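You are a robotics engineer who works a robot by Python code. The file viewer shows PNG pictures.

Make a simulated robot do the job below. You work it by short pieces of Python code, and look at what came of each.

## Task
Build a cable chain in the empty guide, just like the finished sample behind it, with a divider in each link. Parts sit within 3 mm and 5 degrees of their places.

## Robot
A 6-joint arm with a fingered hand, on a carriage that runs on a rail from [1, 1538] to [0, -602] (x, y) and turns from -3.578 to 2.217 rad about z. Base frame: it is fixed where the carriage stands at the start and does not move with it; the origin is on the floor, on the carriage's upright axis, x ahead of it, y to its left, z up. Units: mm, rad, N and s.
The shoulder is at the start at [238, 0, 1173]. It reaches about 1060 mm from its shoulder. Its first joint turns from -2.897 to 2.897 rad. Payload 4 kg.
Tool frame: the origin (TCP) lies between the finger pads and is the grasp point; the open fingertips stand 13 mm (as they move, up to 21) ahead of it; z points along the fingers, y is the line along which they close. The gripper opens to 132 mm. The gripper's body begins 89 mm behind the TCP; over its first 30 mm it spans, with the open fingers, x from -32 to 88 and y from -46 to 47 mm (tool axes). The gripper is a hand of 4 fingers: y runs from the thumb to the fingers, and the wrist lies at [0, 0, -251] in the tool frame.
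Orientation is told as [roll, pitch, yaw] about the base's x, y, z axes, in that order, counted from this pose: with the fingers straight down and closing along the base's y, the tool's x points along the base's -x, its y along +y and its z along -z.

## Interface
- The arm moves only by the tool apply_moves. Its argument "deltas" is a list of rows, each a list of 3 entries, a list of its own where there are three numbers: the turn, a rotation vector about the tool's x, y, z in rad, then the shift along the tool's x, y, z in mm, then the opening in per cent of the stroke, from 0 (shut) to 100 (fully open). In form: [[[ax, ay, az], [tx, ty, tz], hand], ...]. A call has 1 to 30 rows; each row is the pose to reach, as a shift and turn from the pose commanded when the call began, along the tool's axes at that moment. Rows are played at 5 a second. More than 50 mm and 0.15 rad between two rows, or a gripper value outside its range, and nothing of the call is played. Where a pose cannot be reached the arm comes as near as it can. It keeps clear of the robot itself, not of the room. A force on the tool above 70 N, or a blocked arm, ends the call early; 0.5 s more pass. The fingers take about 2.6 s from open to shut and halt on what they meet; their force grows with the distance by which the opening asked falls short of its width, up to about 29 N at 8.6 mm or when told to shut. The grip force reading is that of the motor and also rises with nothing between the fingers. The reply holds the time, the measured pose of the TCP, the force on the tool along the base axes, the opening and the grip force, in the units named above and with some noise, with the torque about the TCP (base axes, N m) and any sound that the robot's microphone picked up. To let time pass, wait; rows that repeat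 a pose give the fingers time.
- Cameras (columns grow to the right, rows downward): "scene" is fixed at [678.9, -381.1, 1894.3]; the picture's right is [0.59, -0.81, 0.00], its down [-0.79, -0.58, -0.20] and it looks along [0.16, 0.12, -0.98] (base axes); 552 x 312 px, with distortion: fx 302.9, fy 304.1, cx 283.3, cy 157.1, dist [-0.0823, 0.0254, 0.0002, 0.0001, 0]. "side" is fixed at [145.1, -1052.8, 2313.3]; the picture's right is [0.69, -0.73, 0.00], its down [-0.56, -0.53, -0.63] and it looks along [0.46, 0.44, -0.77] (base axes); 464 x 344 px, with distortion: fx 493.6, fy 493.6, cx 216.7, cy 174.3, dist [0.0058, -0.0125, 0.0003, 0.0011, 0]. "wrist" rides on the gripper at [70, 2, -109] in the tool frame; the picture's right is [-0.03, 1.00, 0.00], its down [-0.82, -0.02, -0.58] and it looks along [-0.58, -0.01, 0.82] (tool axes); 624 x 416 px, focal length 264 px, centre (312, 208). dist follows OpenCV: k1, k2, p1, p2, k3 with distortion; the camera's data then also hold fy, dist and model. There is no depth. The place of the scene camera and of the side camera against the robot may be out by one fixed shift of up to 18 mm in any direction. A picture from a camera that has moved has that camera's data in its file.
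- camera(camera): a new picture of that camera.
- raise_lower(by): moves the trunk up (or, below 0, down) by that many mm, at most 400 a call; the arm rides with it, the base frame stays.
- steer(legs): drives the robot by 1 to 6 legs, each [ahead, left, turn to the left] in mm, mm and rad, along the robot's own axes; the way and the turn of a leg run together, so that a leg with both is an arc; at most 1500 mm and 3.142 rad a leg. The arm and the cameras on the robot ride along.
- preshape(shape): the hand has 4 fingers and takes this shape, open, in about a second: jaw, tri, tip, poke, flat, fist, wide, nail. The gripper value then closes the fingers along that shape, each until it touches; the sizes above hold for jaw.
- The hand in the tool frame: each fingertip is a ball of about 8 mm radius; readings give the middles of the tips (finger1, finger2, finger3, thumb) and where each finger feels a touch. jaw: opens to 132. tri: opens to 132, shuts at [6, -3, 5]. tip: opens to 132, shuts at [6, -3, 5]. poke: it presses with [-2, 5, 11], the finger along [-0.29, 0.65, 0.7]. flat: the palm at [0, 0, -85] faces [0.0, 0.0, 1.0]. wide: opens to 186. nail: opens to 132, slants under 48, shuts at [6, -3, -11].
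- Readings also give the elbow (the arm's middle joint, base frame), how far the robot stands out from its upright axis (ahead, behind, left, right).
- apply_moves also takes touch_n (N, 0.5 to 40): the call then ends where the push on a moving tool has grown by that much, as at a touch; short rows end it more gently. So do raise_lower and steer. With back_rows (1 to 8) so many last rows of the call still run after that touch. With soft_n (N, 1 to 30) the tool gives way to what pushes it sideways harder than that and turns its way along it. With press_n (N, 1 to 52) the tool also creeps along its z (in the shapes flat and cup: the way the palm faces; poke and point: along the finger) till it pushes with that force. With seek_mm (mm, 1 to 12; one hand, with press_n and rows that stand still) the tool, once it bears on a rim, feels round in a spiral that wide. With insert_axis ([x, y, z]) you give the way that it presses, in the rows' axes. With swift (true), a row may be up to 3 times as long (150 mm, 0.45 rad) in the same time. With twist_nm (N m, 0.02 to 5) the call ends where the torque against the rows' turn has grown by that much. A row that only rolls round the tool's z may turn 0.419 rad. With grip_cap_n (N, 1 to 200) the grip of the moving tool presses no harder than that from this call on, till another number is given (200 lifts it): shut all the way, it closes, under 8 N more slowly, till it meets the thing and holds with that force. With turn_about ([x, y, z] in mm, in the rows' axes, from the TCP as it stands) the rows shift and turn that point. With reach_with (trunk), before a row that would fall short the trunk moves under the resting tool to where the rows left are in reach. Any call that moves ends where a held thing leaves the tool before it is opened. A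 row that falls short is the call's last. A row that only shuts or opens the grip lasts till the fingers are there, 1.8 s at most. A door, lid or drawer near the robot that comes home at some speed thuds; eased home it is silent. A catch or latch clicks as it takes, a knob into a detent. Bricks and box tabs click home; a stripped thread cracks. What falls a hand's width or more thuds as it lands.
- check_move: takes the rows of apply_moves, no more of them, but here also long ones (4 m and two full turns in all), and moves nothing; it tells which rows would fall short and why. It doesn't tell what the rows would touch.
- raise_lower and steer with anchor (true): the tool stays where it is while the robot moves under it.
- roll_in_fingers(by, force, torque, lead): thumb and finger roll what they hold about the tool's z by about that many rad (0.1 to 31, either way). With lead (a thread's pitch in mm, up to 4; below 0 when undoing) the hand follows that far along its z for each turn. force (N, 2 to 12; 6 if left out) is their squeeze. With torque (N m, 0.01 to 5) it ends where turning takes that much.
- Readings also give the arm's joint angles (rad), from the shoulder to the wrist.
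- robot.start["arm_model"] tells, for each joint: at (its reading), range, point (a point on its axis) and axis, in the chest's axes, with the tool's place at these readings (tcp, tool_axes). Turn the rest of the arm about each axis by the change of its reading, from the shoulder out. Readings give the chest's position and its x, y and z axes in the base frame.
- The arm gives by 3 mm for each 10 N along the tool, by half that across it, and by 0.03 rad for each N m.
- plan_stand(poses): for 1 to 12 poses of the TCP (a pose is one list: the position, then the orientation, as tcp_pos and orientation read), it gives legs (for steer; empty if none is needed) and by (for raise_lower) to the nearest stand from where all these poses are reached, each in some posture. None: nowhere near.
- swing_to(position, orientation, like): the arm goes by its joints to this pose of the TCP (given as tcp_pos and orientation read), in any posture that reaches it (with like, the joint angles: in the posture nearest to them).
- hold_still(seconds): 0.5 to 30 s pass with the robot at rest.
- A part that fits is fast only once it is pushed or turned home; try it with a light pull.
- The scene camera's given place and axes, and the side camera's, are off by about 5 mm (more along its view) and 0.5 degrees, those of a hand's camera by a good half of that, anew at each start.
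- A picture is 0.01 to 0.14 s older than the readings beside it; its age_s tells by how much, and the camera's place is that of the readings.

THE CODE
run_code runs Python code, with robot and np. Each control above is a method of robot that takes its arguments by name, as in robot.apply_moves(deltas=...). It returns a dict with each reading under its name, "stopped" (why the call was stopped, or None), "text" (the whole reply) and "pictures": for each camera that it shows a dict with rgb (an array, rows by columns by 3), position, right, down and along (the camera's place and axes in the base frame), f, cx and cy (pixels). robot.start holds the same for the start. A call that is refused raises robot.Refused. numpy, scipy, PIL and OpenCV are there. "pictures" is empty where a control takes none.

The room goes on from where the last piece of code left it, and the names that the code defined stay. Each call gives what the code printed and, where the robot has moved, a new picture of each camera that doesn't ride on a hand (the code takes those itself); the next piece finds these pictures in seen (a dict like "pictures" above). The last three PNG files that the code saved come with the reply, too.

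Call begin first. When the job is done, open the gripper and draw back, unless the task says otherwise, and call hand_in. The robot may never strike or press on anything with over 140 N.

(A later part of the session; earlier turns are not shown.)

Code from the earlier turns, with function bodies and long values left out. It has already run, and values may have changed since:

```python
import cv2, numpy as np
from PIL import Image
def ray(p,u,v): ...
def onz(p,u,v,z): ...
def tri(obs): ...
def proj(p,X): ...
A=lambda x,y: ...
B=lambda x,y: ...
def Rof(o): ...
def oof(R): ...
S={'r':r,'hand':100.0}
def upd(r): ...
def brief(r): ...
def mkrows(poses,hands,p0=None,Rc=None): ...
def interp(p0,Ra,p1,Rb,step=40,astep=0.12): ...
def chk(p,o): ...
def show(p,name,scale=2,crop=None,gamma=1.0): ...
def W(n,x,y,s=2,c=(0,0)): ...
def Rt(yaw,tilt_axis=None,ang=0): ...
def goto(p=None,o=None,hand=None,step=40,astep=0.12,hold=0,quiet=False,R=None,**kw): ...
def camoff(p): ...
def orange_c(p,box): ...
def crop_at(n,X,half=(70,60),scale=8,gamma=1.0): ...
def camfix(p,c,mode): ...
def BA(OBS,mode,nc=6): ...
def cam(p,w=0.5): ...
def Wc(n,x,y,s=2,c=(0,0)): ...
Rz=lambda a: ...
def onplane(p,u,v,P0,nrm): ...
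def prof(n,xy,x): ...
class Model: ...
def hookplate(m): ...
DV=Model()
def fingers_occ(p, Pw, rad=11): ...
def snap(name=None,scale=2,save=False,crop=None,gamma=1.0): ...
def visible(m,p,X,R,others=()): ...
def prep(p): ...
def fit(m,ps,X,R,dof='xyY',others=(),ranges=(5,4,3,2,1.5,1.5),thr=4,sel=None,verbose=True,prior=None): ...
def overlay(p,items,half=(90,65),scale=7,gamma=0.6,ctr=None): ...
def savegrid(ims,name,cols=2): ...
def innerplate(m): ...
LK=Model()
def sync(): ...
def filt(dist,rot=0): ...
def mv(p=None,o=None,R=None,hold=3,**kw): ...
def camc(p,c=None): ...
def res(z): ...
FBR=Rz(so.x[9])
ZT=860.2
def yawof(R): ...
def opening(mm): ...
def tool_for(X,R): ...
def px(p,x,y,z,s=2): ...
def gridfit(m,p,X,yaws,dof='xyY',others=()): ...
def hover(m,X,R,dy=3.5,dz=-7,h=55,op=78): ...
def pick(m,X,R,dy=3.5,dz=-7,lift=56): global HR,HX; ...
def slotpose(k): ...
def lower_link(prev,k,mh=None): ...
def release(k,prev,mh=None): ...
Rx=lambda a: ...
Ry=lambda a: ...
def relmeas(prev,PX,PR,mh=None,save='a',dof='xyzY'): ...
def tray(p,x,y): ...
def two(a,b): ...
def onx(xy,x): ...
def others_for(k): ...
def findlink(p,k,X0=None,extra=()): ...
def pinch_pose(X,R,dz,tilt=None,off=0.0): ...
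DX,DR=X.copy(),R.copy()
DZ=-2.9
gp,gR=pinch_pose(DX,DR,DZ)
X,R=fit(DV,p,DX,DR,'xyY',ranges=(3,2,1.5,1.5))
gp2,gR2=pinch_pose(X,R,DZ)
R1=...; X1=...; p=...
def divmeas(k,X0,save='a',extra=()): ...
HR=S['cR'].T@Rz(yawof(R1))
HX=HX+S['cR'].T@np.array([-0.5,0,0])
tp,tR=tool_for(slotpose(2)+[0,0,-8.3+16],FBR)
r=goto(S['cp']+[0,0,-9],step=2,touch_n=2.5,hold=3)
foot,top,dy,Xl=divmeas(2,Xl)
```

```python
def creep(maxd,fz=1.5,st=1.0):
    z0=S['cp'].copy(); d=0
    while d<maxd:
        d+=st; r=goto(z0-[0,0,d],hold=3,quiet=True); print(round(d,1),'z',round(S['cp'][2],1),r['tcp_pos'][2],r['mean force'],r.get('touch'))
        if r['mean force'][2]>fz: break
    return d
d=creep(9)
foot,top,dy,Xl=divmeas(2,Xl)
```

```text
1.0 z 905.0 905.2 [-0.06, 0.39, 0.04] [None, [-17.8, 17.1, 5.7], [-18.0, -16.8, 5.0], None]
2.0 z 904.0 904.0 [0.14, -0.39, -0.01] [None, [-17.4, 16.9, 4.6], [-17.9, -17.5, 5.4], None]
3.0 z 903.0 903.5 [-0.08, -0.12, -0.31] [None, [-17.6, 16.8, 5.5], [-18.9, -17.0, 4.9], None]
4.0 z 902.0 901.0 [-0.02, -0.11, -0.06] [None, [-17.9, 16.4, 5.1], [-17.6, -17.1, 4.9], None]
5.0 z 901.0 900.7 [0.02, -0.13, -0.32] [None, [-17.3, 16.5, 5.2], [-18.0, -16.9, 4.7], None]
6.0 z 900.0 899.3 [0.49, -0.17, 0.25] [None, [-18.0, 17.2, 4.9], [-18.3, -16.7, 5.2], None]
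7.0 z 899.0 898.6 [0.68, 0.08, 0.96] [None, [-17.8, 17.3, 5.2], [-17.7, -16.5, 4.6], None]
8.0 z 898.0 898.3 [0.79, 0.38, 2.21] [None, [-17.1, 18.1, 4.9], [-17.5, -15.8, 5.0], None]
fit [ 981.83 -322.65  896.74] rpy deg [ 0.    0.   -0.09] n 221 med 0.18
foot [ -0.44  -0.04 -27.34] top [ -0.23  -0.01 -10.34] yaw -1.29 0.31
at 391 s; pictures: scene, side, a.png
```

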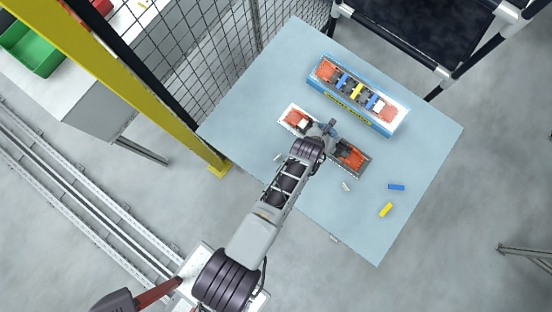

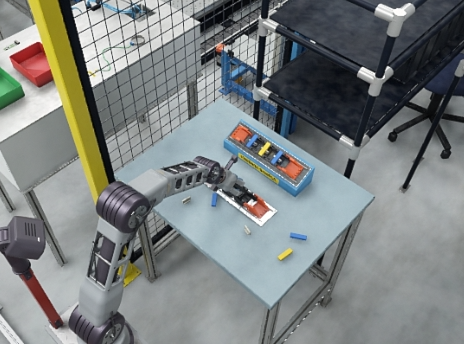

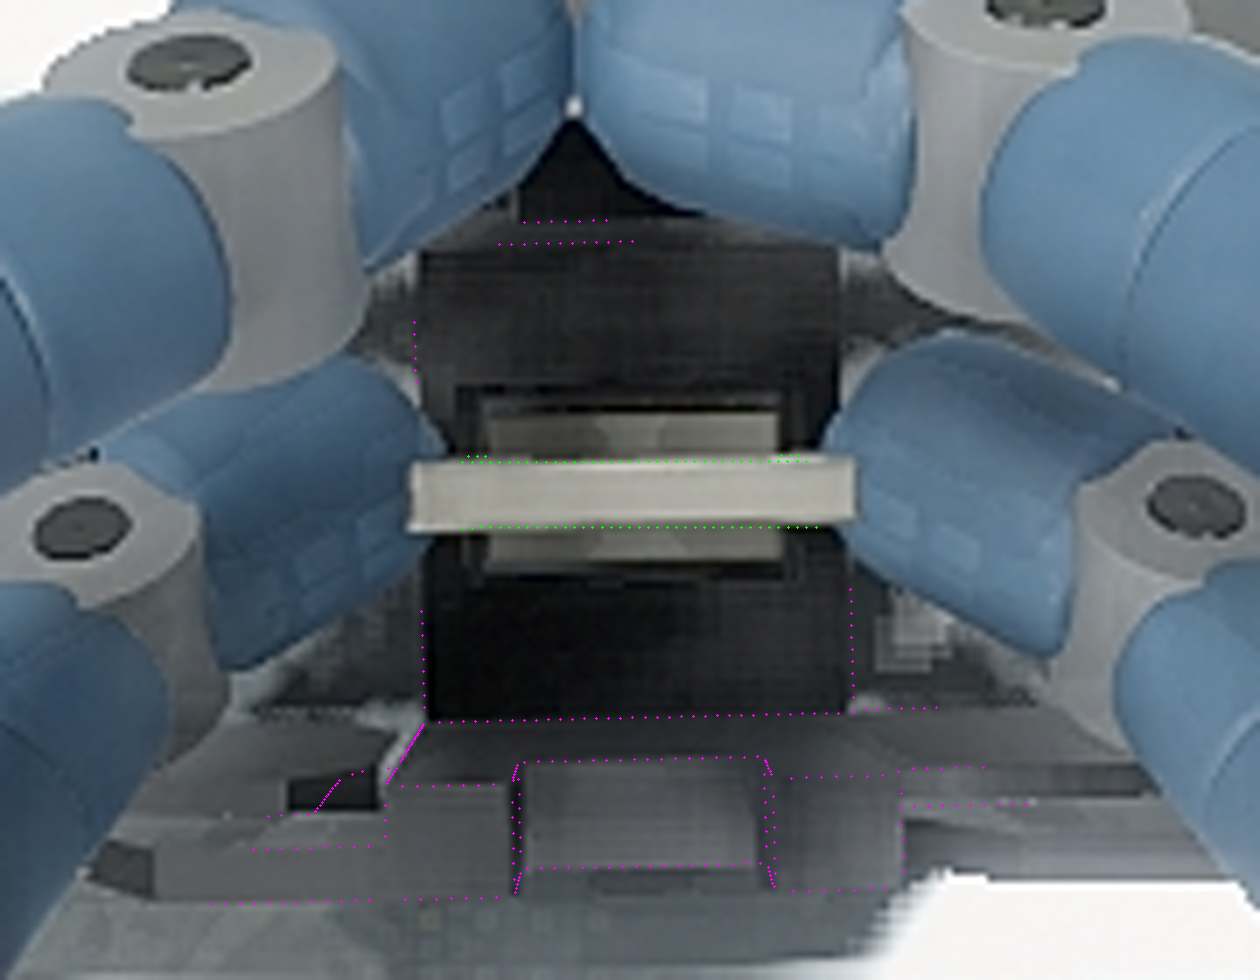

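```python
def divrelease(k,Xl):
    goto(S['cp']+[0,0,1.3],hold=1,quiet=True)
    for op in [26,32,37,42]:
        r=goto(hand=opening(op),hold=2,quiet=True); print(op,r['grip_width'],r['finger_force'],r['mean force'],r.get('touch'))
    goto(S['cp']+[0,0,14],step=3,quiet=True); mv(S['cp']+[0,0,22],step=8)
    p=camc(snap('h')); Xl,Rl=findlink(p,k,Xl,extra=[(DV,Xl-[0,0,8.4],FBR)])
    Xd,Rd=fit(DV,p,Xl+Rl@[0,0,-8.4],Rl,'xyY',ranges=(3,2,1.5),sel=lambda P:P[:,2]>-1); Xf,Rf=fit(DV,p,Xl+Rl@[0,0,-8.4],Rl,'xyY',ranges=(3,2,1.5),sel=lambda P:P[:,2]<-15)
    print('top',Rl.T@(Xd-Xl),'foot',Rl.T@(Xf-Xl))
    Image.fromarray(overlay(p,[(DV,Xd,Rd),(LK,Xl,Rl)],(90,70),7,0.75)).save('b.png')
divrelease(2,Xl)
```

```text
26 25.5 0.1 [0.1, -0.09, 0.04] [None, [-18.5, 16.6, 5.5], [-18.2, -17.3, 5.6], None]
32 31.8 0.1 [0.16, -0.28, -0.18] [None, [-18.3, 16.7, 5.7], [-18.0, -16.6, 5.2], None]
37 36.4 0.0 [0.02, -0.39, -0.03] None
42 41.6 0.1 [-0.05, 0.06, -0.19] None
fit [ 980.98 -323.09  896.9 ] rpy deg [0.   0.   0.02] n 479 med 0.24
fit [ 981.33 -322.32  888.5 ] rpy deg [0.   0.   0.12] n 105 med 0.24
fit [ 981.07 -322.67  888.5 ] rpy deg [0.  0.  0.1] n 113 med 0.22
top [ 0.35  0.76 -8.4 ] foot [ 0.08  0.42 -8.4 ]
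at 398 s; pictures: scene, side, b.png
```

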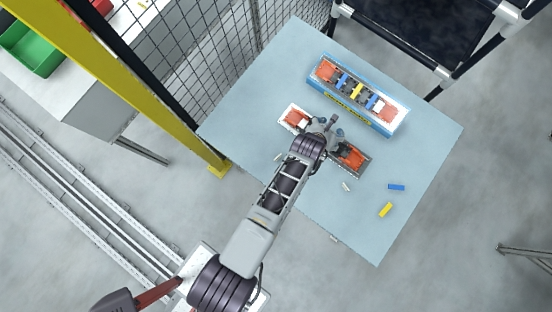

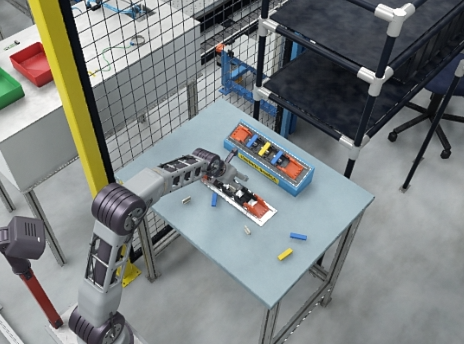

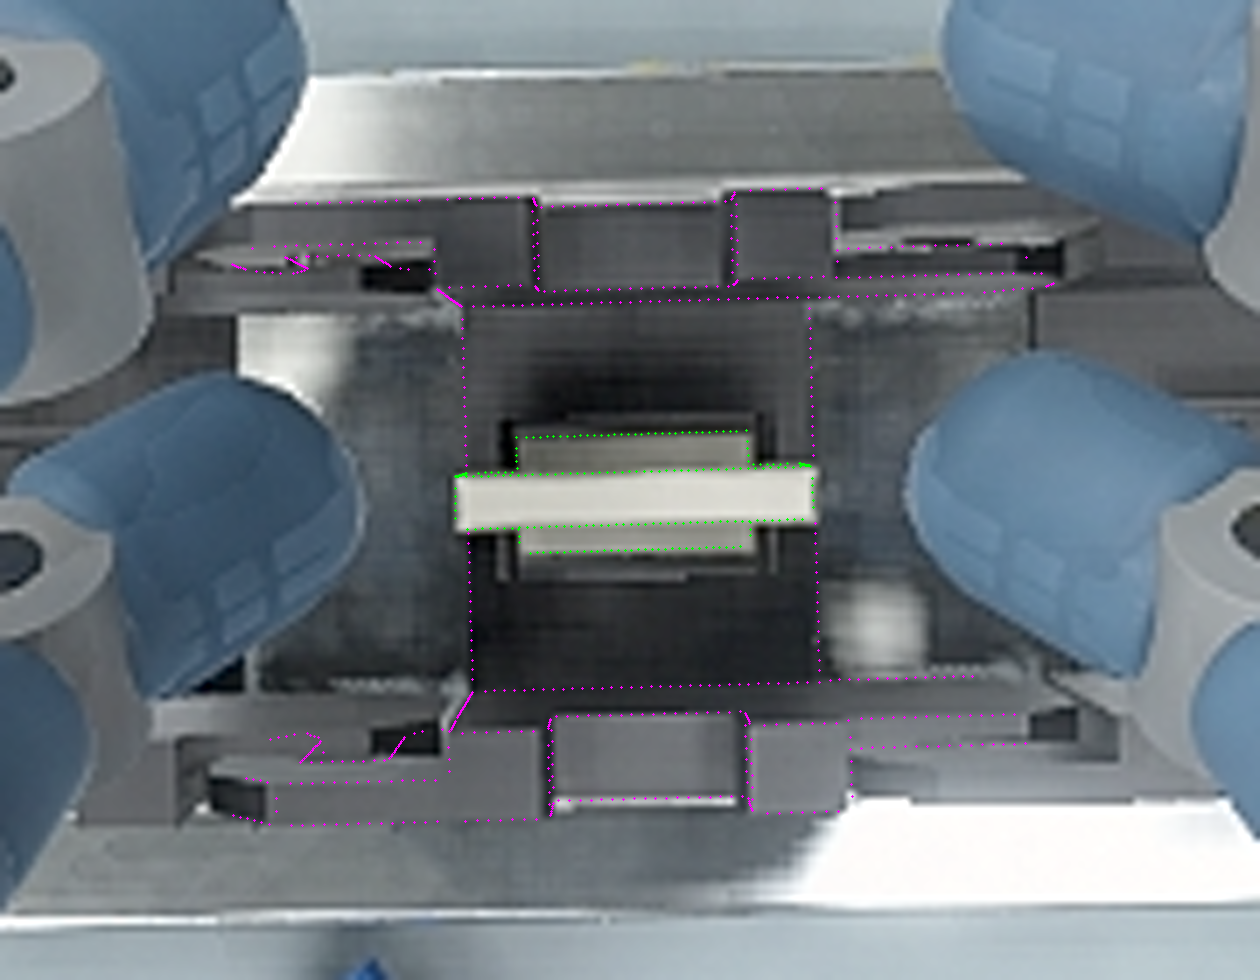

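```python
mv(S['cp']+[0,0,20],hand=opening(46))
gp,gR=pinch_pose(np.array([888,-478,ZT+18]),Rz(-0.15),DZ)
mv(gp+[0,0,60],R=gR,astep=0.06,step=20); print(S['r']['joint angles']); p=camc(snap('h',save=True))
def white_c(p,box,thr=None):
    im=p['rgb'].astype(int); m=(im[...,0]>=im[...,2]+2)&(im[...,0]>110)&(abs(im[...,0]-im[...,1])<20)
    mm=np.zeros_like(m); mm[box[1]:box[3],box[0]:box[2]]=True; v,u=np.nonzero(m&mm); return u.mean(),v.mean(),len(u)
c=white_c(p,(270,170,350,260)); a=onz(p,c[0],c[1],ZT+14); print(c,a)
DX,DR=gridfit(DV,p,[a[0],a[1],ZT+18],np.arange(-0.7,0.3,0.05))
Image.fromarray(overlay(p,[(DV,DX,DR)],(85,60),7,1.2)).save('a.png')
```

```text
[0.18, 0.138, 0.0, 1.953, 0.049, 0.436, 1.497]
(np.float64(318.37467700258395), np.float64(215.7235142118863), 387) [ 887.76 -479.28  874.2 ]
fit [ 888.05 -479.63  878.2 ] rpy deg [  0.     0.   -18.36] n 224 med 0.25
at 402 s; pictures: scene, side, h.png, a.png
```

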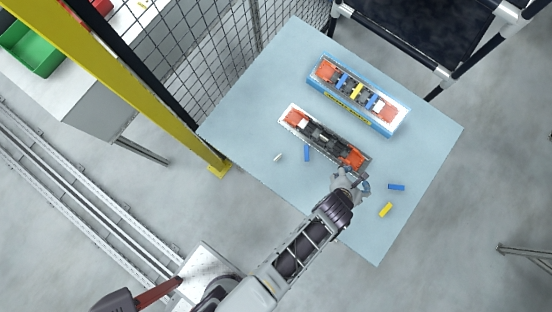

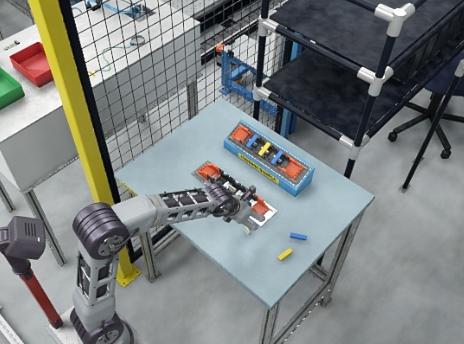

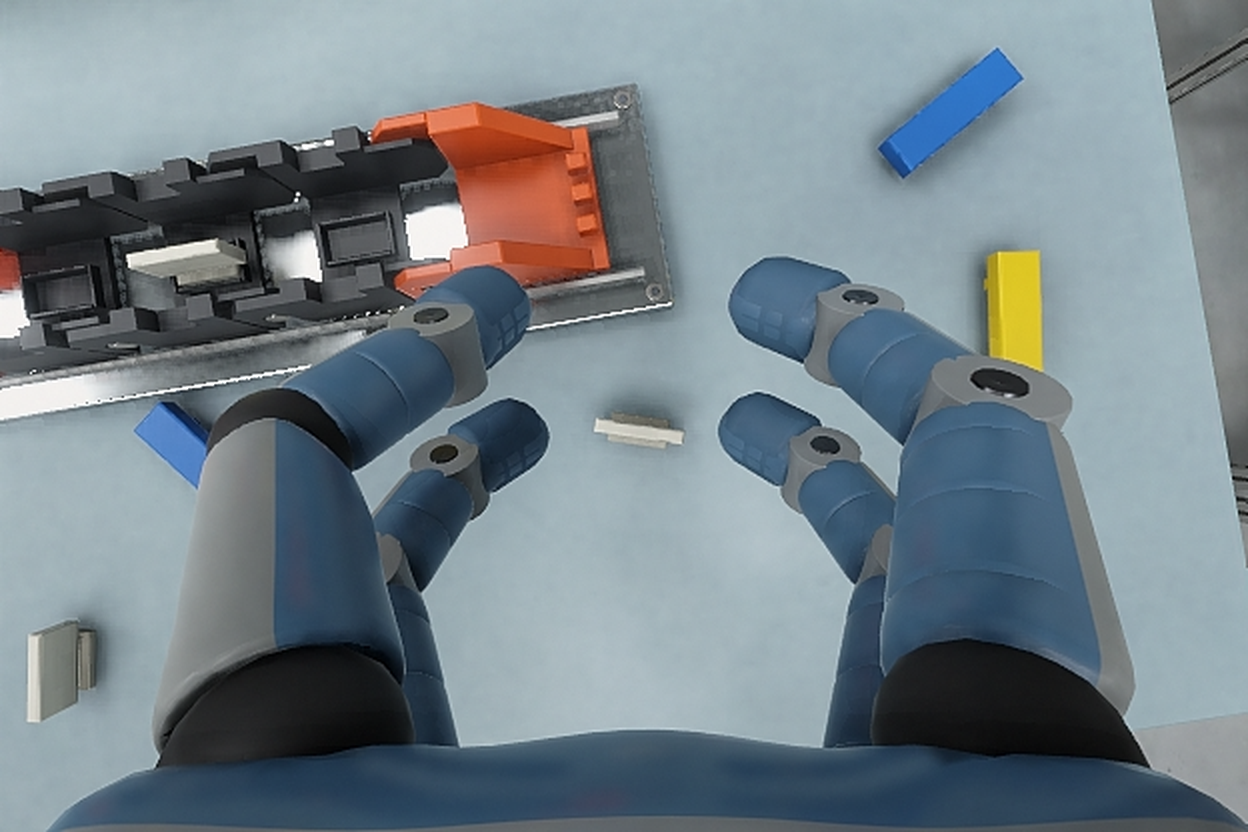

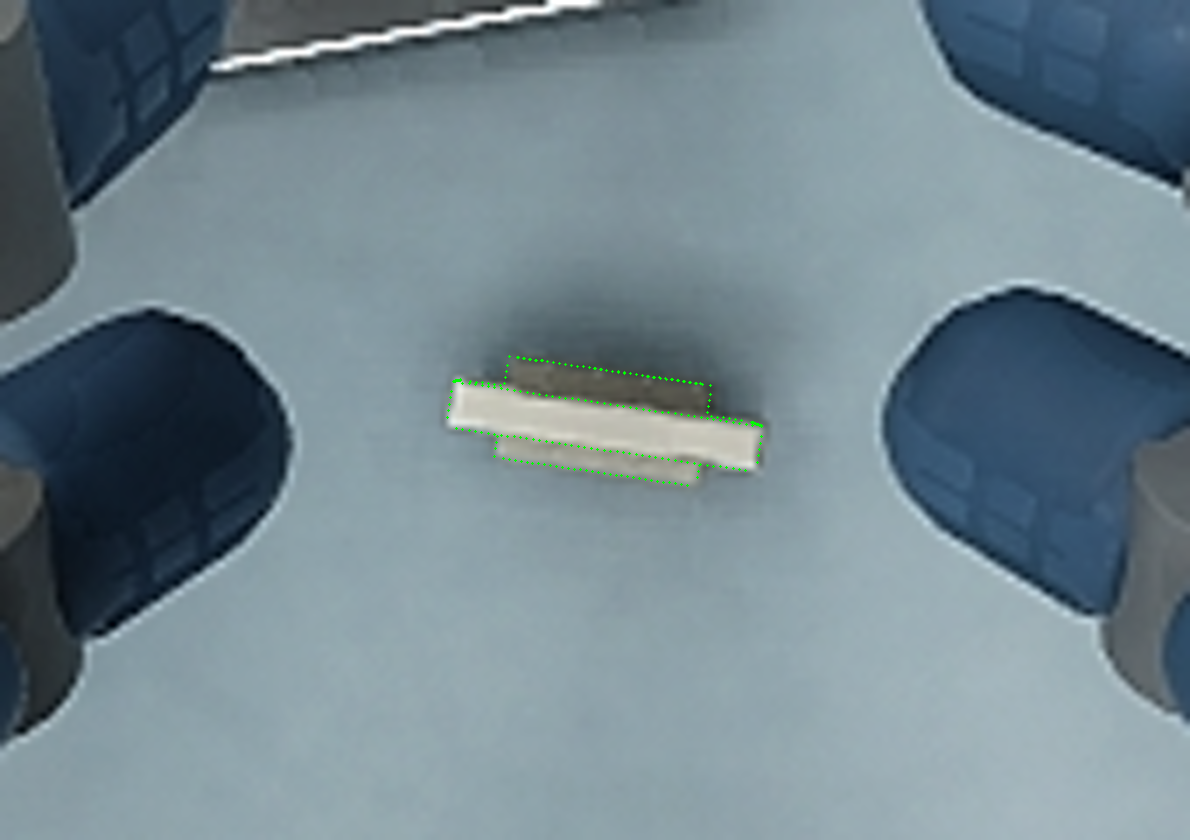

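```python
def divpick(DX,DR):
    global HX,HR,ZP
    gp,gR=pinch_pose(DX,DR,DZ)
    mv(gp+[0,0,40],R=gR,astep=0.05,step=10); mv(gp+[0,0,20],R=gR,step=8); p=camc(snap('h')); X,R=fit(DV,p,DX,DR,'xyY',ranges=(5,4,3,2,1.5,1.5))
    if np.linalg.norm(X-DX)>3: raise RuntimeError('moved')
    gp,gR=pinch_pose(X,R,DZ); r=goto(gp+[0,0,8],R=gR,step=5,hold=2,quiet=True)
    r=goto(gp,step=2,touch_n=3,hold=2,quiet=True); p=camc(snap('h')); X,R=fit(DV,p,X,R,'xyY',ranges=(3,2,1.5,1.5))
    gp2,gR2=pinch_pose(X,R,DZ); print(gp2-gp,S['r']['joint angles'])
    if np.linalg.norm(gp2-gp)>1.5 or r['stopped']: raise RuntimeError('off')
    if np.linalg.norm(gp2-gp)>0.4: goto(gp2,R=gR2,hold=2,quiet=True)
    r=goto(hand=opening(37),hold=2,quiet=True)
    r=goto(hand=opening(18),hold=6,grip_cap_n=10); print(r['fingertips']); ZP=S['cp'][2]
    p=camc(snap('h')); X1,R1=fit(DV,p,X,R,'xyY',ranges=(3,2,1.5,1.5)); i1=overlay(p,[(DV,X1,R1)],(85,45),7,1.2)
    HX=S['cR'].T@(X1-S['cp']); HR=S['cR'].T@R1
    goto(S['cp']+[0,0,12],step=3,quiet=True); r=goto(S['cp']+[0,0,30],step=8,hold=3)
    p=camc(snap('h')); X1,R1=fit(DV,p,S['cp']+S['cR']@HX,S['cR']@HR,'xyY',ranges=(3,2,1.5,1.5)); i2=overlay(p,[(DV,X1,R1)],(85,45),7,1.2)
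    HX=S['cR'].T@(X1-S['cp']); HR=S['cR'].T@R1
    savegrid([i1,i2],'b',1)
def divcarry(k):
    tp,tR=tool_for(slotpose(k)+[0,0,45],FBR); mv([S['cp'][0],S['cp'][1],tp[2]]); mv(tp,R=tR,step=20,astep=0.07)
    tp,tR=tool_for(slotpose(k)+[0,0,-8.3+16],FBR); mv(tp,R=tR,step=6)
    foot,top,dy,Xl=divmeas(k,slotpose(k),save=None)
    if np.abs(foot[:2]).max()>3.5: raise RuntimeError('off')
    r=goto(S['cp']-[0.9*foot[0],0.9*foot[1],0],hold=1,quiet=True)
    r=goto(S['cp']+[0,0,-9],step=2,touch_n=2.5,hold=3)
    return divmeas(k,Xl)
divpick(DX,DR)
foot,top,dy,Xl=divcarry(3)
```

```text
fit [ 888.14 -479.79  878.2 ] rpy deg [  0.    0.  -17.9] n 210 med 0.23
fit [ 887.57 -479.69  878.2 ] rpy deg [  0.     0.   -19.34] n 205 med 0.15
[-0.66 -0.18  0.  ] [0.134, 0.209, 0.0, 2.046, -0.375, 0.288, 2.082]
t 412.2 p [899.7, -483.7, 890.4] o [-0.003, 0.626, 2.804] F [0.0, 0.3, 0.0] M [0.0, 0.02, 0.01] w 21.2 ff 9.9 stop None
   > mean force: [0.08, -0.05, -0.06]
   > touch: [-, [-18.7, 15.6, 5.3], [-18.0, -17.9, 5.7], -]
   > joints allow a turn about the tool's z of: [0.873, -5.061]
[[17.7, 5.8, 0.2], [-18.5, 21.7, 5.1], [-18.1, -22.9, 4.8], [19.0, -9.0, 0.4]]
fit [ 887.17 -478.67  878.2 ] rpy deg [  0.     0.   -19.46] n 185 med 0.38
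t 415.0 p [900.0, -484.3, 931.1] o [-0.004, 0.625, 2.804] F [-0.8, 0.2, 0.2] M [-0.02, 0.0, 0.01] w 21.2 ff 10.2 stop None
   > mean force: [-0.06, 0.08, -0.16]
   > touch: [-, [-17.6, 15.8, 5.3], [-18.6, -17.9, 5.3], -]
   > joints allow a turn about the tool's z of: [0.873, -5.061]
fit [ 887.14 -478.79  920.2 ] rpy deg [  0.     0.   -19.23] n 184 med 0.27
fit [ 980.94 -382.42  897.21] rpy deg [ 0.  0. -0.] n 244 med 0.19
foot [ -1.9    0.39 -10.87] top [-1.19  0.36  6.13] yaw -0.38 0.13
t 422.4 p [992.9, -383.3, 905.9] o [0.003, 0.621, 3.137] F [0.2, -0.8, 0.2] M [-0.01, -0.03, -0.01] w 21.2 ff 10.3 stop None
   > mean force: [0.02, 0.03, 0.11]
   > touch: [-, [-17.8, 16.0, 5.1], [-18.1, -18.2, 4.5], -]
   > joints allow a turn about the tool's z of: [1.396, -4.538]
fit [ 980.86 -382.79  897.73] rpy deg [ 0.    0.   -0.05] n 250 med 0.25
foot [ -0.14   0.39 -20.39] top [ 0.57  0.38 -3.39] yaw -0.21 -0.08
at 422 s; pictures: scene, side, b.png, a.png
```

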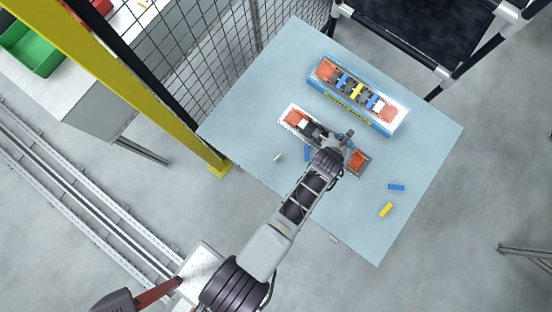

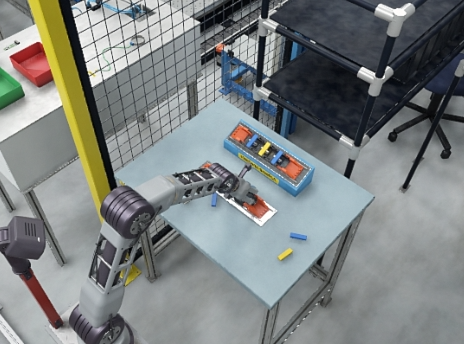

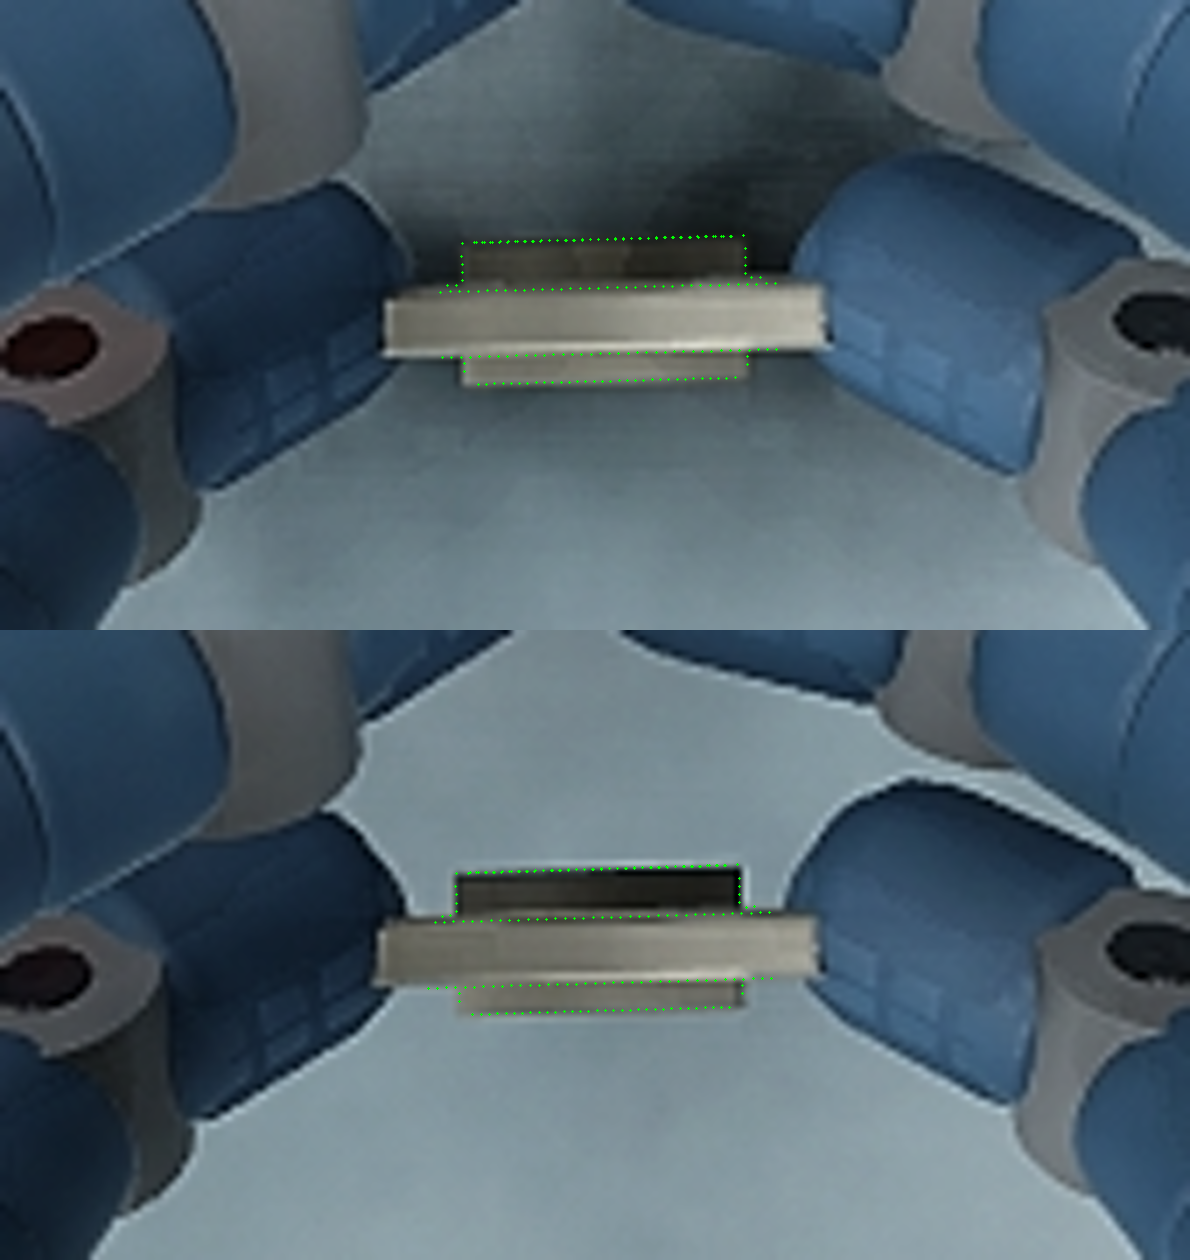

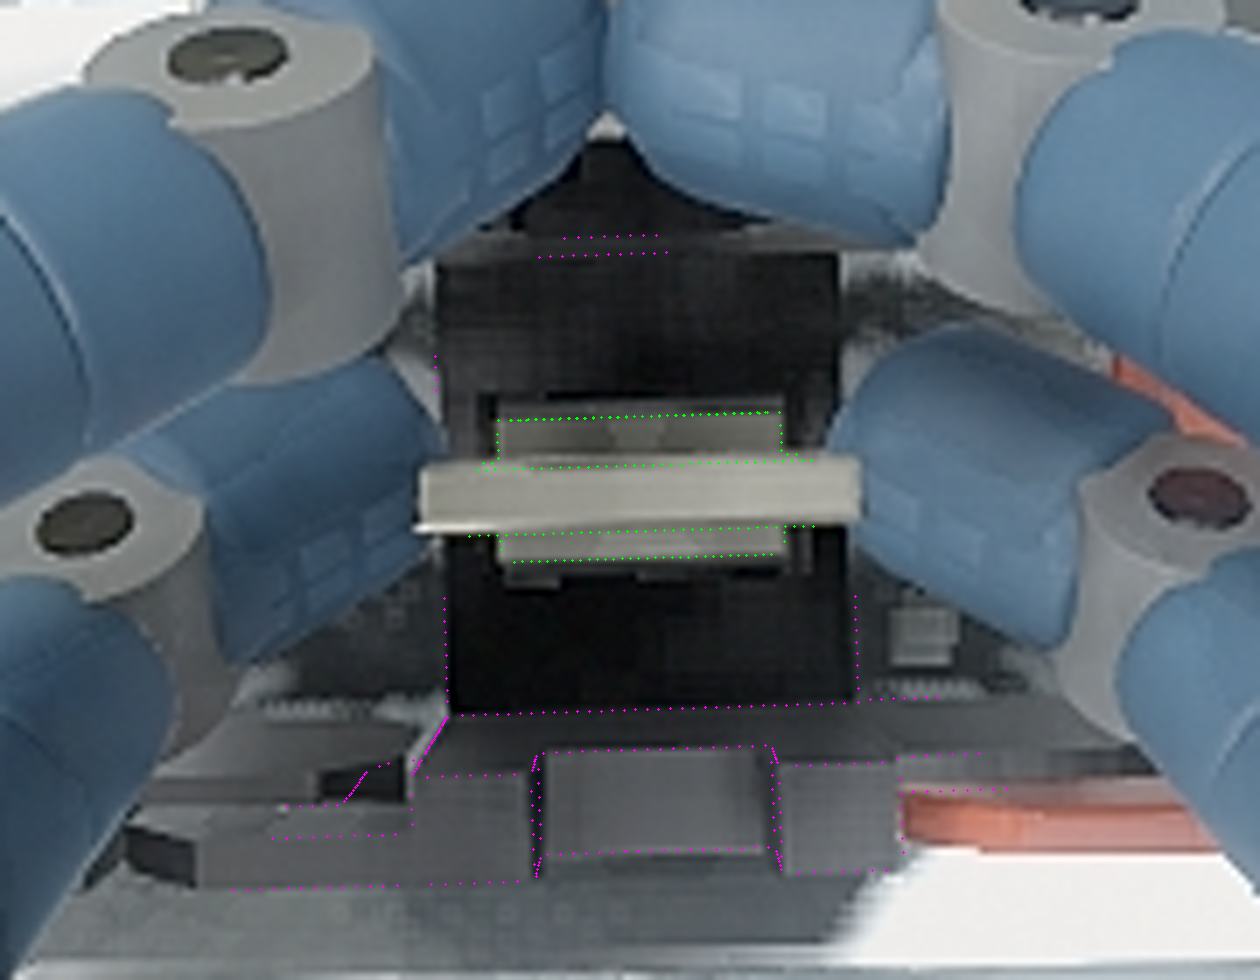

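```python
goto(S['cp']+[0,-0.2,0],quiet=True)
d=creep(9); print('above pick',S['cp'][2]-ZP)
if S['cp'][2]-ZP<9.6: divrelease(3,Xl)
else: divmeas(3,Xl)
```

```text
1.0 z 905.0 904.7 [-0.25, 0.1, -0.03] [None, [-17.4, 16.1, 5.1], [-18.1, -18.4, 5.7], None]
2.0 z 904.0 903.9 [0.17, -0.46, -0.21] [None, [-18.0, 16.1, 4.7], [-18.0, -18.4, 4.8], None]
3.0 z 903.0 902.5 [-0.08, 0.21, -0.21] [None, [-17.9, 16.0, 5.7], [-18.4, -17.9, 4.7], None]
4.0 z 902.0 901.4 [-0.08, -0.29, -0.1] [None, [-18.1, 15.9, 4.8], [-18.1, -17.7, 4.7], None]
5.0 z 901.0 900.4 [-0.3, 0.02, 0.21] [None, [-17.7, 15.6, 4.5], [-17.7, -18.3, 4.9], None]
6.0 z 900.0 899.8 [-0.23, 0.04, 0.19] [None, [-18.0, 16.0, 5.1], [-17.7, -18.4, 4.2], None]
7.0 z 899.0 899.2 [-0.07, 0.15, 0.75] [None, [-18.1, 15.9, 5.1], [-18.6, -16.1, 5.2], None]
8.0 z 898.0 898.8 [0.75, 0.12, 2.65] [None, [-18.0, 15.8, 5.0], [-18.1, -18.4, 5.0], None]
above pick 8.148912924650176
26 26.6 0.0 [0.03, 0.12, 0.94] [None, [-17.5, 16.9, 5.9], [-18.1, -17.2, 6.5], None]
32 32.2 0.0 [-0.07, 0.26, 0.57] [None, [-17.8, 17.1, 5.3], [-17.6, -16.8, 4.3], None]
37 37.6 0.1 [0.24, 0.01, 0.3] None
42 41.6 0.1 [0.04, -0.24, 0.46] [None, None, [-18.6, -45.4, -1.3], None]
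fit [ 980.64 -382.2   896.17] rpy deg [0.   0.   0.06] n 506 med 0.26
fit [ 980.53 -382.38  887.77] rpy deg [ 0.    0.   -0.61] n 105 med 0.24
fit [ 980.38 -382.45  887.77] rpy deg [0.   0.   0.48] n 113 med 0.18
top [-0.11 -0.18 -8.4 ] foot [-0.27 -0.25 -8.4 ]
at 438 s; pictures: scene, side, b.png
```

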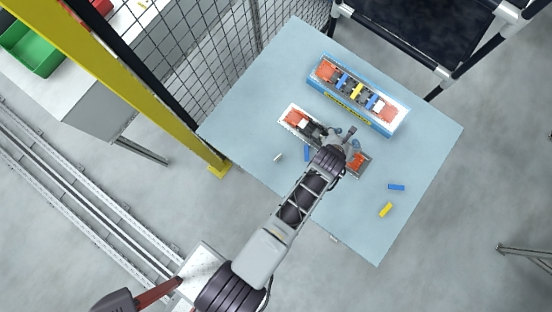

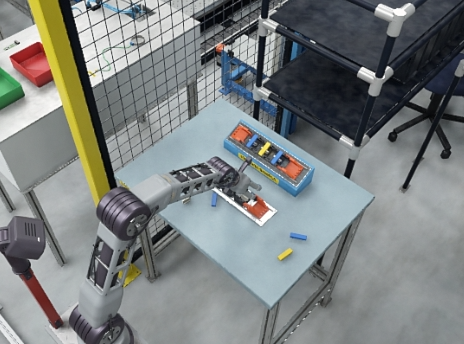

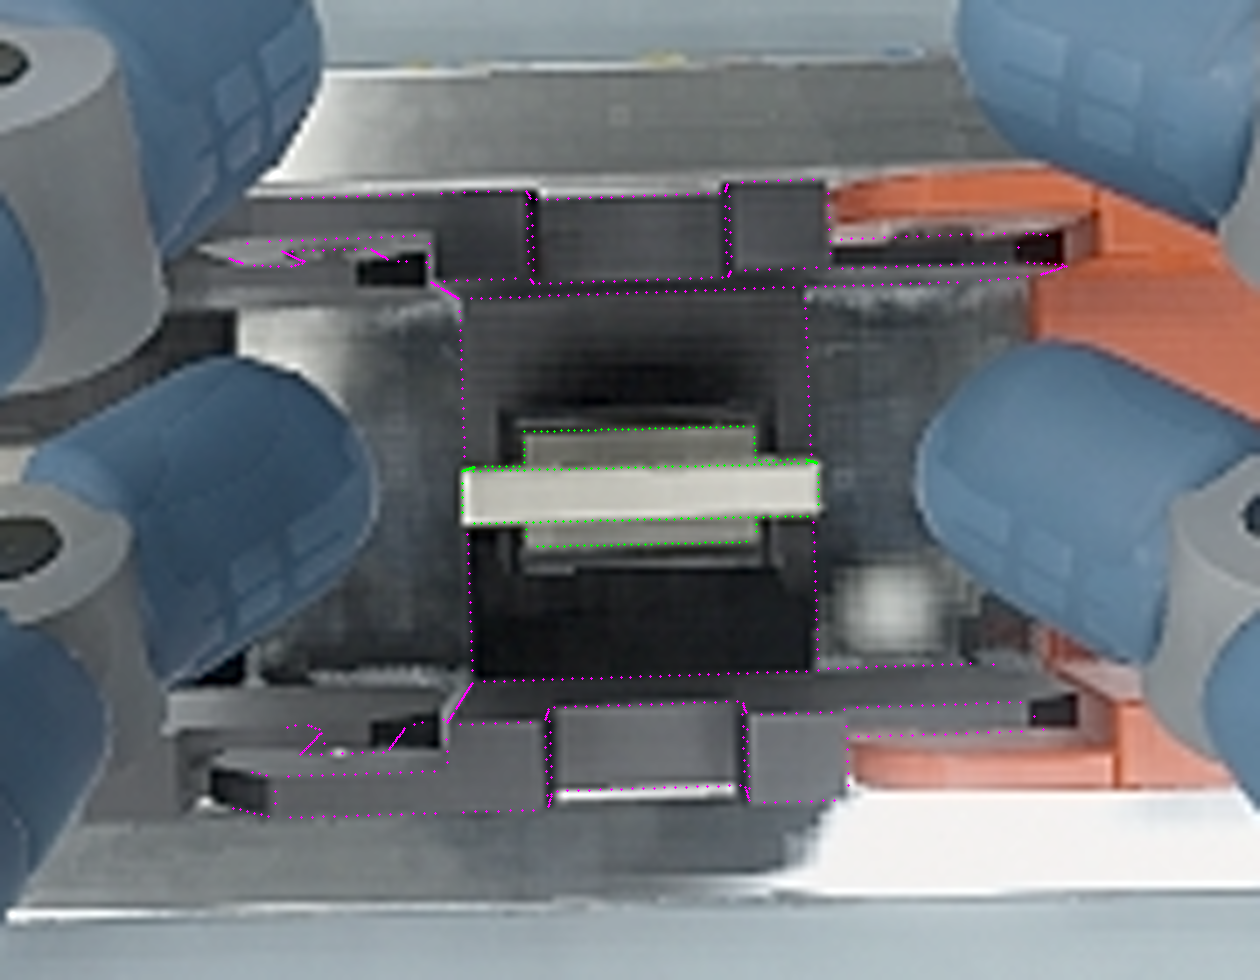

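```python
mv(S['cp']+[0,0,25],hand=opening(46))
gp,gR=pinch_pose(slotpose(2)+[0,0,45],FBR,DZ); mv(gp,R=gR); p=camc(snap('h')); X2,R2=findlink(p,2,extra=[(DV,slotpose(2)-[0,0,8.4],FBR)])
Xd,Rd=fit(DV,p,X2+R2@[0,0,-8.4],R2,'xyY',ranges=(3,2,1.5)); print(R2.T@(Xd-X2)); Image.fromarray(overlay(p,[(DV,Xd,Rd),(LK,X2,R2)],(90,70),7,0.75)).save('b.png')
gp,gR=pinch_pose(np.array([832,-237,ZT+18]),Rz(1.35),DZ); chk(gp+[0,0,70],oof(gR))
mv(gp+[0,0,70],R=gR,astep=0.06,step=20); print(S['r']['joint angles']); p=camc(snap('h',save=True))
c=white_c(p,(270,170,350,260)); a=onz(p,c[0],c[1],ZT+14); print(c,a)
DX,DR=gridfit(DV,p,[a[0],a[1],ZT+18],np.arange(0.9,1.8,0.05))
Image.fromarray(overlay(p,[(DV,DX,DR)],(85,60),7,1.2)).save('a.png')
```

```text
fit [ 980.01 -322.45  896.17] rpy deg [ 0.    0.   -0.13] n 513 med 0.23
fit [ 980.15 -321.8   887.77] rpy deg [0.  0.  0.3] n 227 med 0.2
[ 0.14  0.65 -8.4 ]
every row is in reach
fingertips at the last pose, as now bent (base frame): [[868.0, -215.0, 966.0], [861.0, -243.0, 945.0], [802.0, -230.0, 945.0], [808.0, -201.0, 966.0]]
[-0.021, 0.213, 0.0, 1.829, 0.71, 1.052, -0.101]
(np.float64(314.231843575419), np.float64(209.00279329608938), 358) [ 831.58 -232.56  874.2 ]
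fit [ 831.65 -233.56  878.2 ] rpy deg [ 0.    0.   78.74] n 227 med 0.22
at 445 s; pictures: scene, side, b.png, h.png, a.png
```

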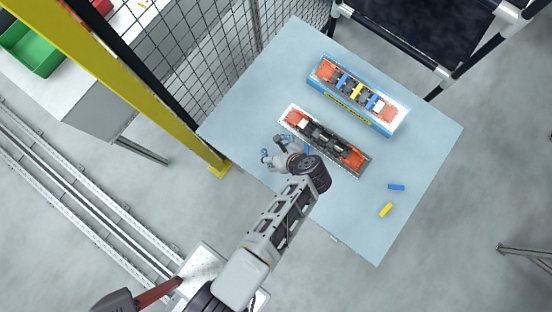

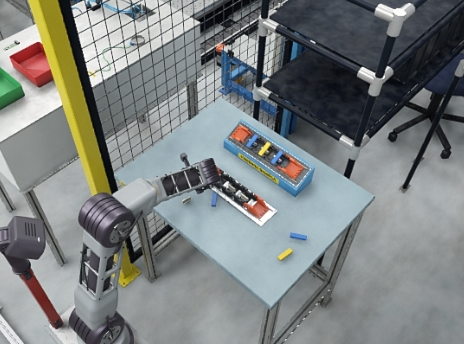

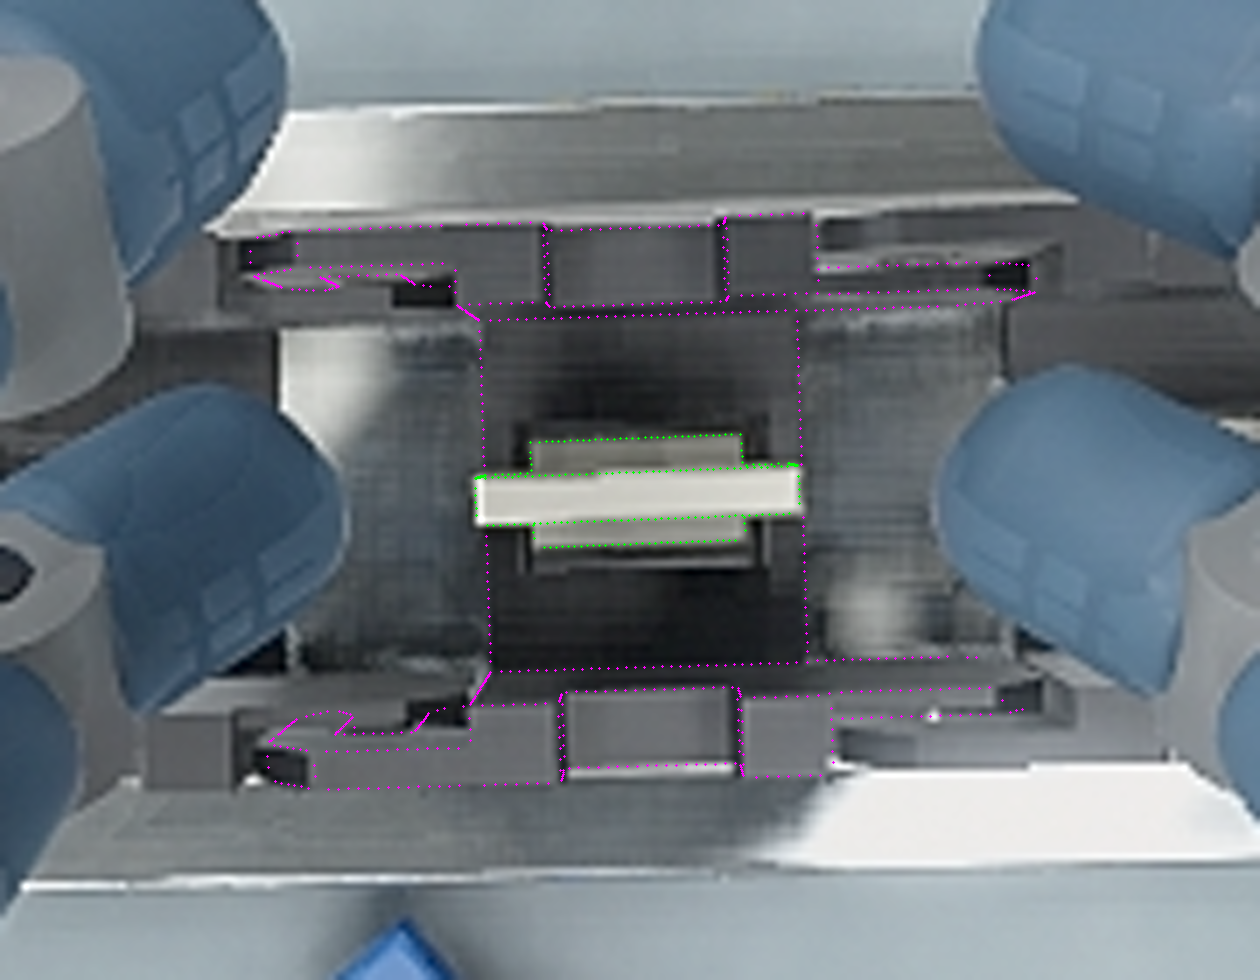

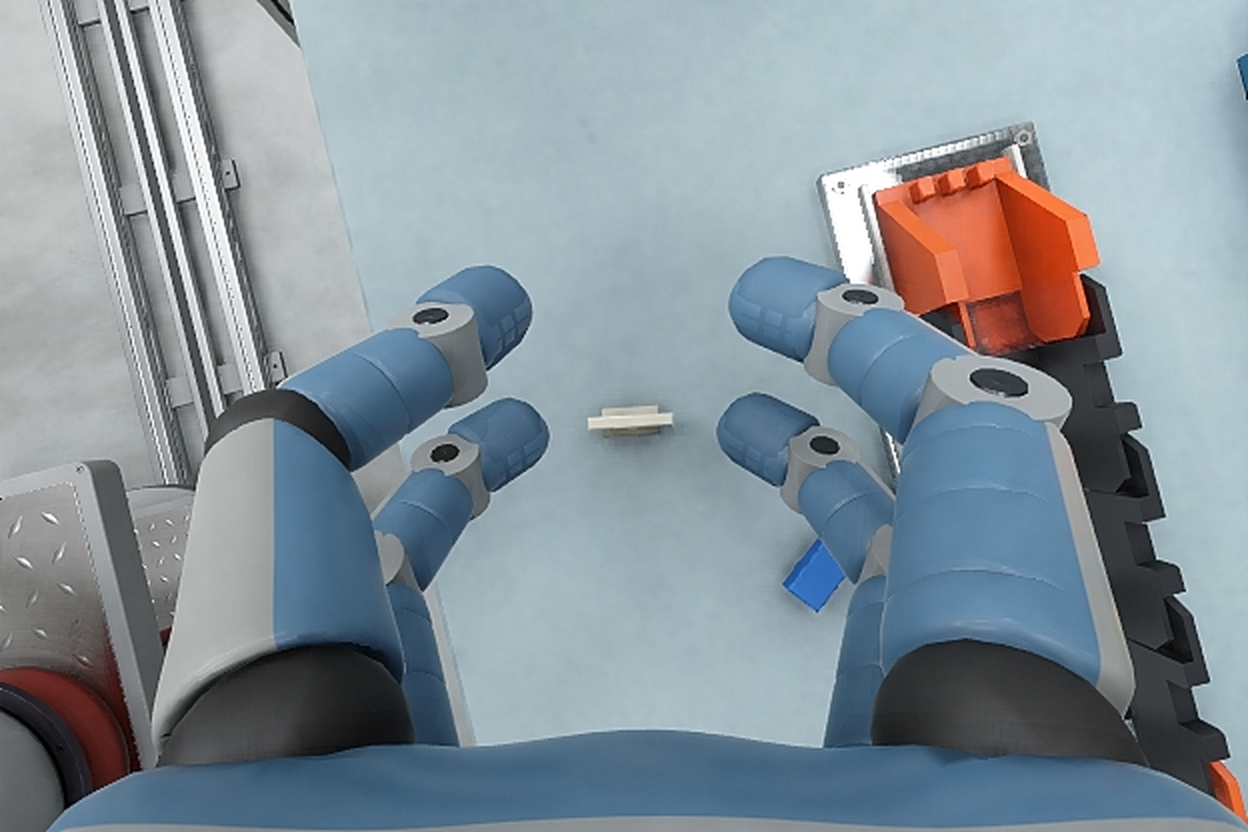

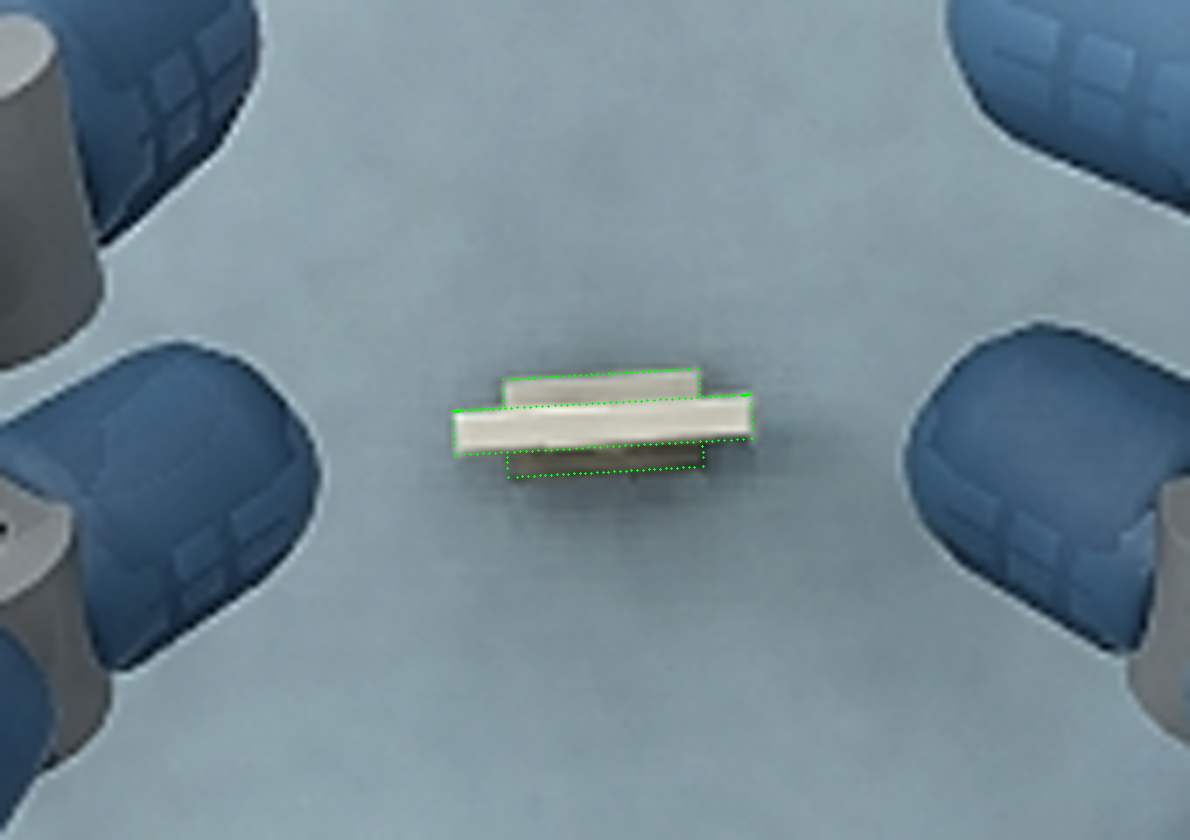

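```python
divpick(DX,DR)
foot,top,dy,Xl=divcarry(1)
```

```text
fit [ 831.75 -232.01  878.2 ] rpy deg [ 0.    0.   78.52] n 227 med 0.2
fit [ 831.94 -232.69  878.2 ] rpy deg [ 0.    0.   78.37] n 224 med 0.26
[ 0.21 -0.68  0.  ] [-0.035, 0.293, 0.0, 1.92, 0.773, 0.934, -0.248]
t 455.0 p [834.3, -221.9, 889.0] o [0.001, 0.616, -1.774] F [0.7, 0.3, -0.1] M [-0.02, 0.01, 0.0] w 21.5 ff 9.8 stop None
   > mean force: [0.0, 0.1, 0.12]
   > touch: [-, [-18.6, 16.8, 4.9], [-18.7, -16.6, 5.3], -]
   > joints allow a turn about the tool's z of: [3.142, -2.618]
[[17.8, 7.2, -0.5], [-18.9, 21.6, 5.0], [-17.1, -23.4, 6.4], [19.6, -9.5, 2.4]]
fit [ 831.52 -232.09  878.2 ] rpy deg [ 0.    0.   78.83] n 195 med 0.19
t 457.8 p [834.1, -221.6, 932.3] o [0.001, 0.615, -1.774] F [0.1, 0.2, -0.4] M [0.02, 0.0, 0.0] w 21.9 ff 10.1 stop None
   > mean force: [-0.22, -0.02, -0.13]
   > touch: [-, [-18.3, 16.7, 5.8], [-18.5, -17.1, 5.4], -]
   > joints allow a turn about the tool's z of: [3.142, -2.793]
fit [ 831.55 -232.22  920.2 ] rpy deg [-0.    0.   78.59] n 194 med 0.2
fit [ 980.85 -263.3   897.51] rpy deg [ 0.    0.   -0.12] n 232 med 0.25
foot [ -1.21   1.71 -10.89] top [-0.9   1.69  6.11] yaw -0.11 -0.09
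t 467.8 p [993.1, -263.6, 905.6] o [0.0, 0.621, 3.13] F [-0.4, -0.7, 0.1] M [-0.01, 0.0, -0.01] w 21.9 ff 9.9 stop None
   > mean force: [-0.4, 0.3, 0.03]
   > touch: [-, [-18.4, 17.6, 4.9], [-18.9, -17.0, 4.1], -]
   > joints allow a turn about the tool's z of: [0.873, -5.061]
fit [ 980.51 -262.87  897.34] rpy deg [0.   0.   0.02] n 235 med 0.23
foot [  1.08  -0.03 -19.72] top [ 0.53 -0.29 -2.72] yaw -1.34 -0.33
at 468 s; pictures: scene, side, b.png, a.png
```

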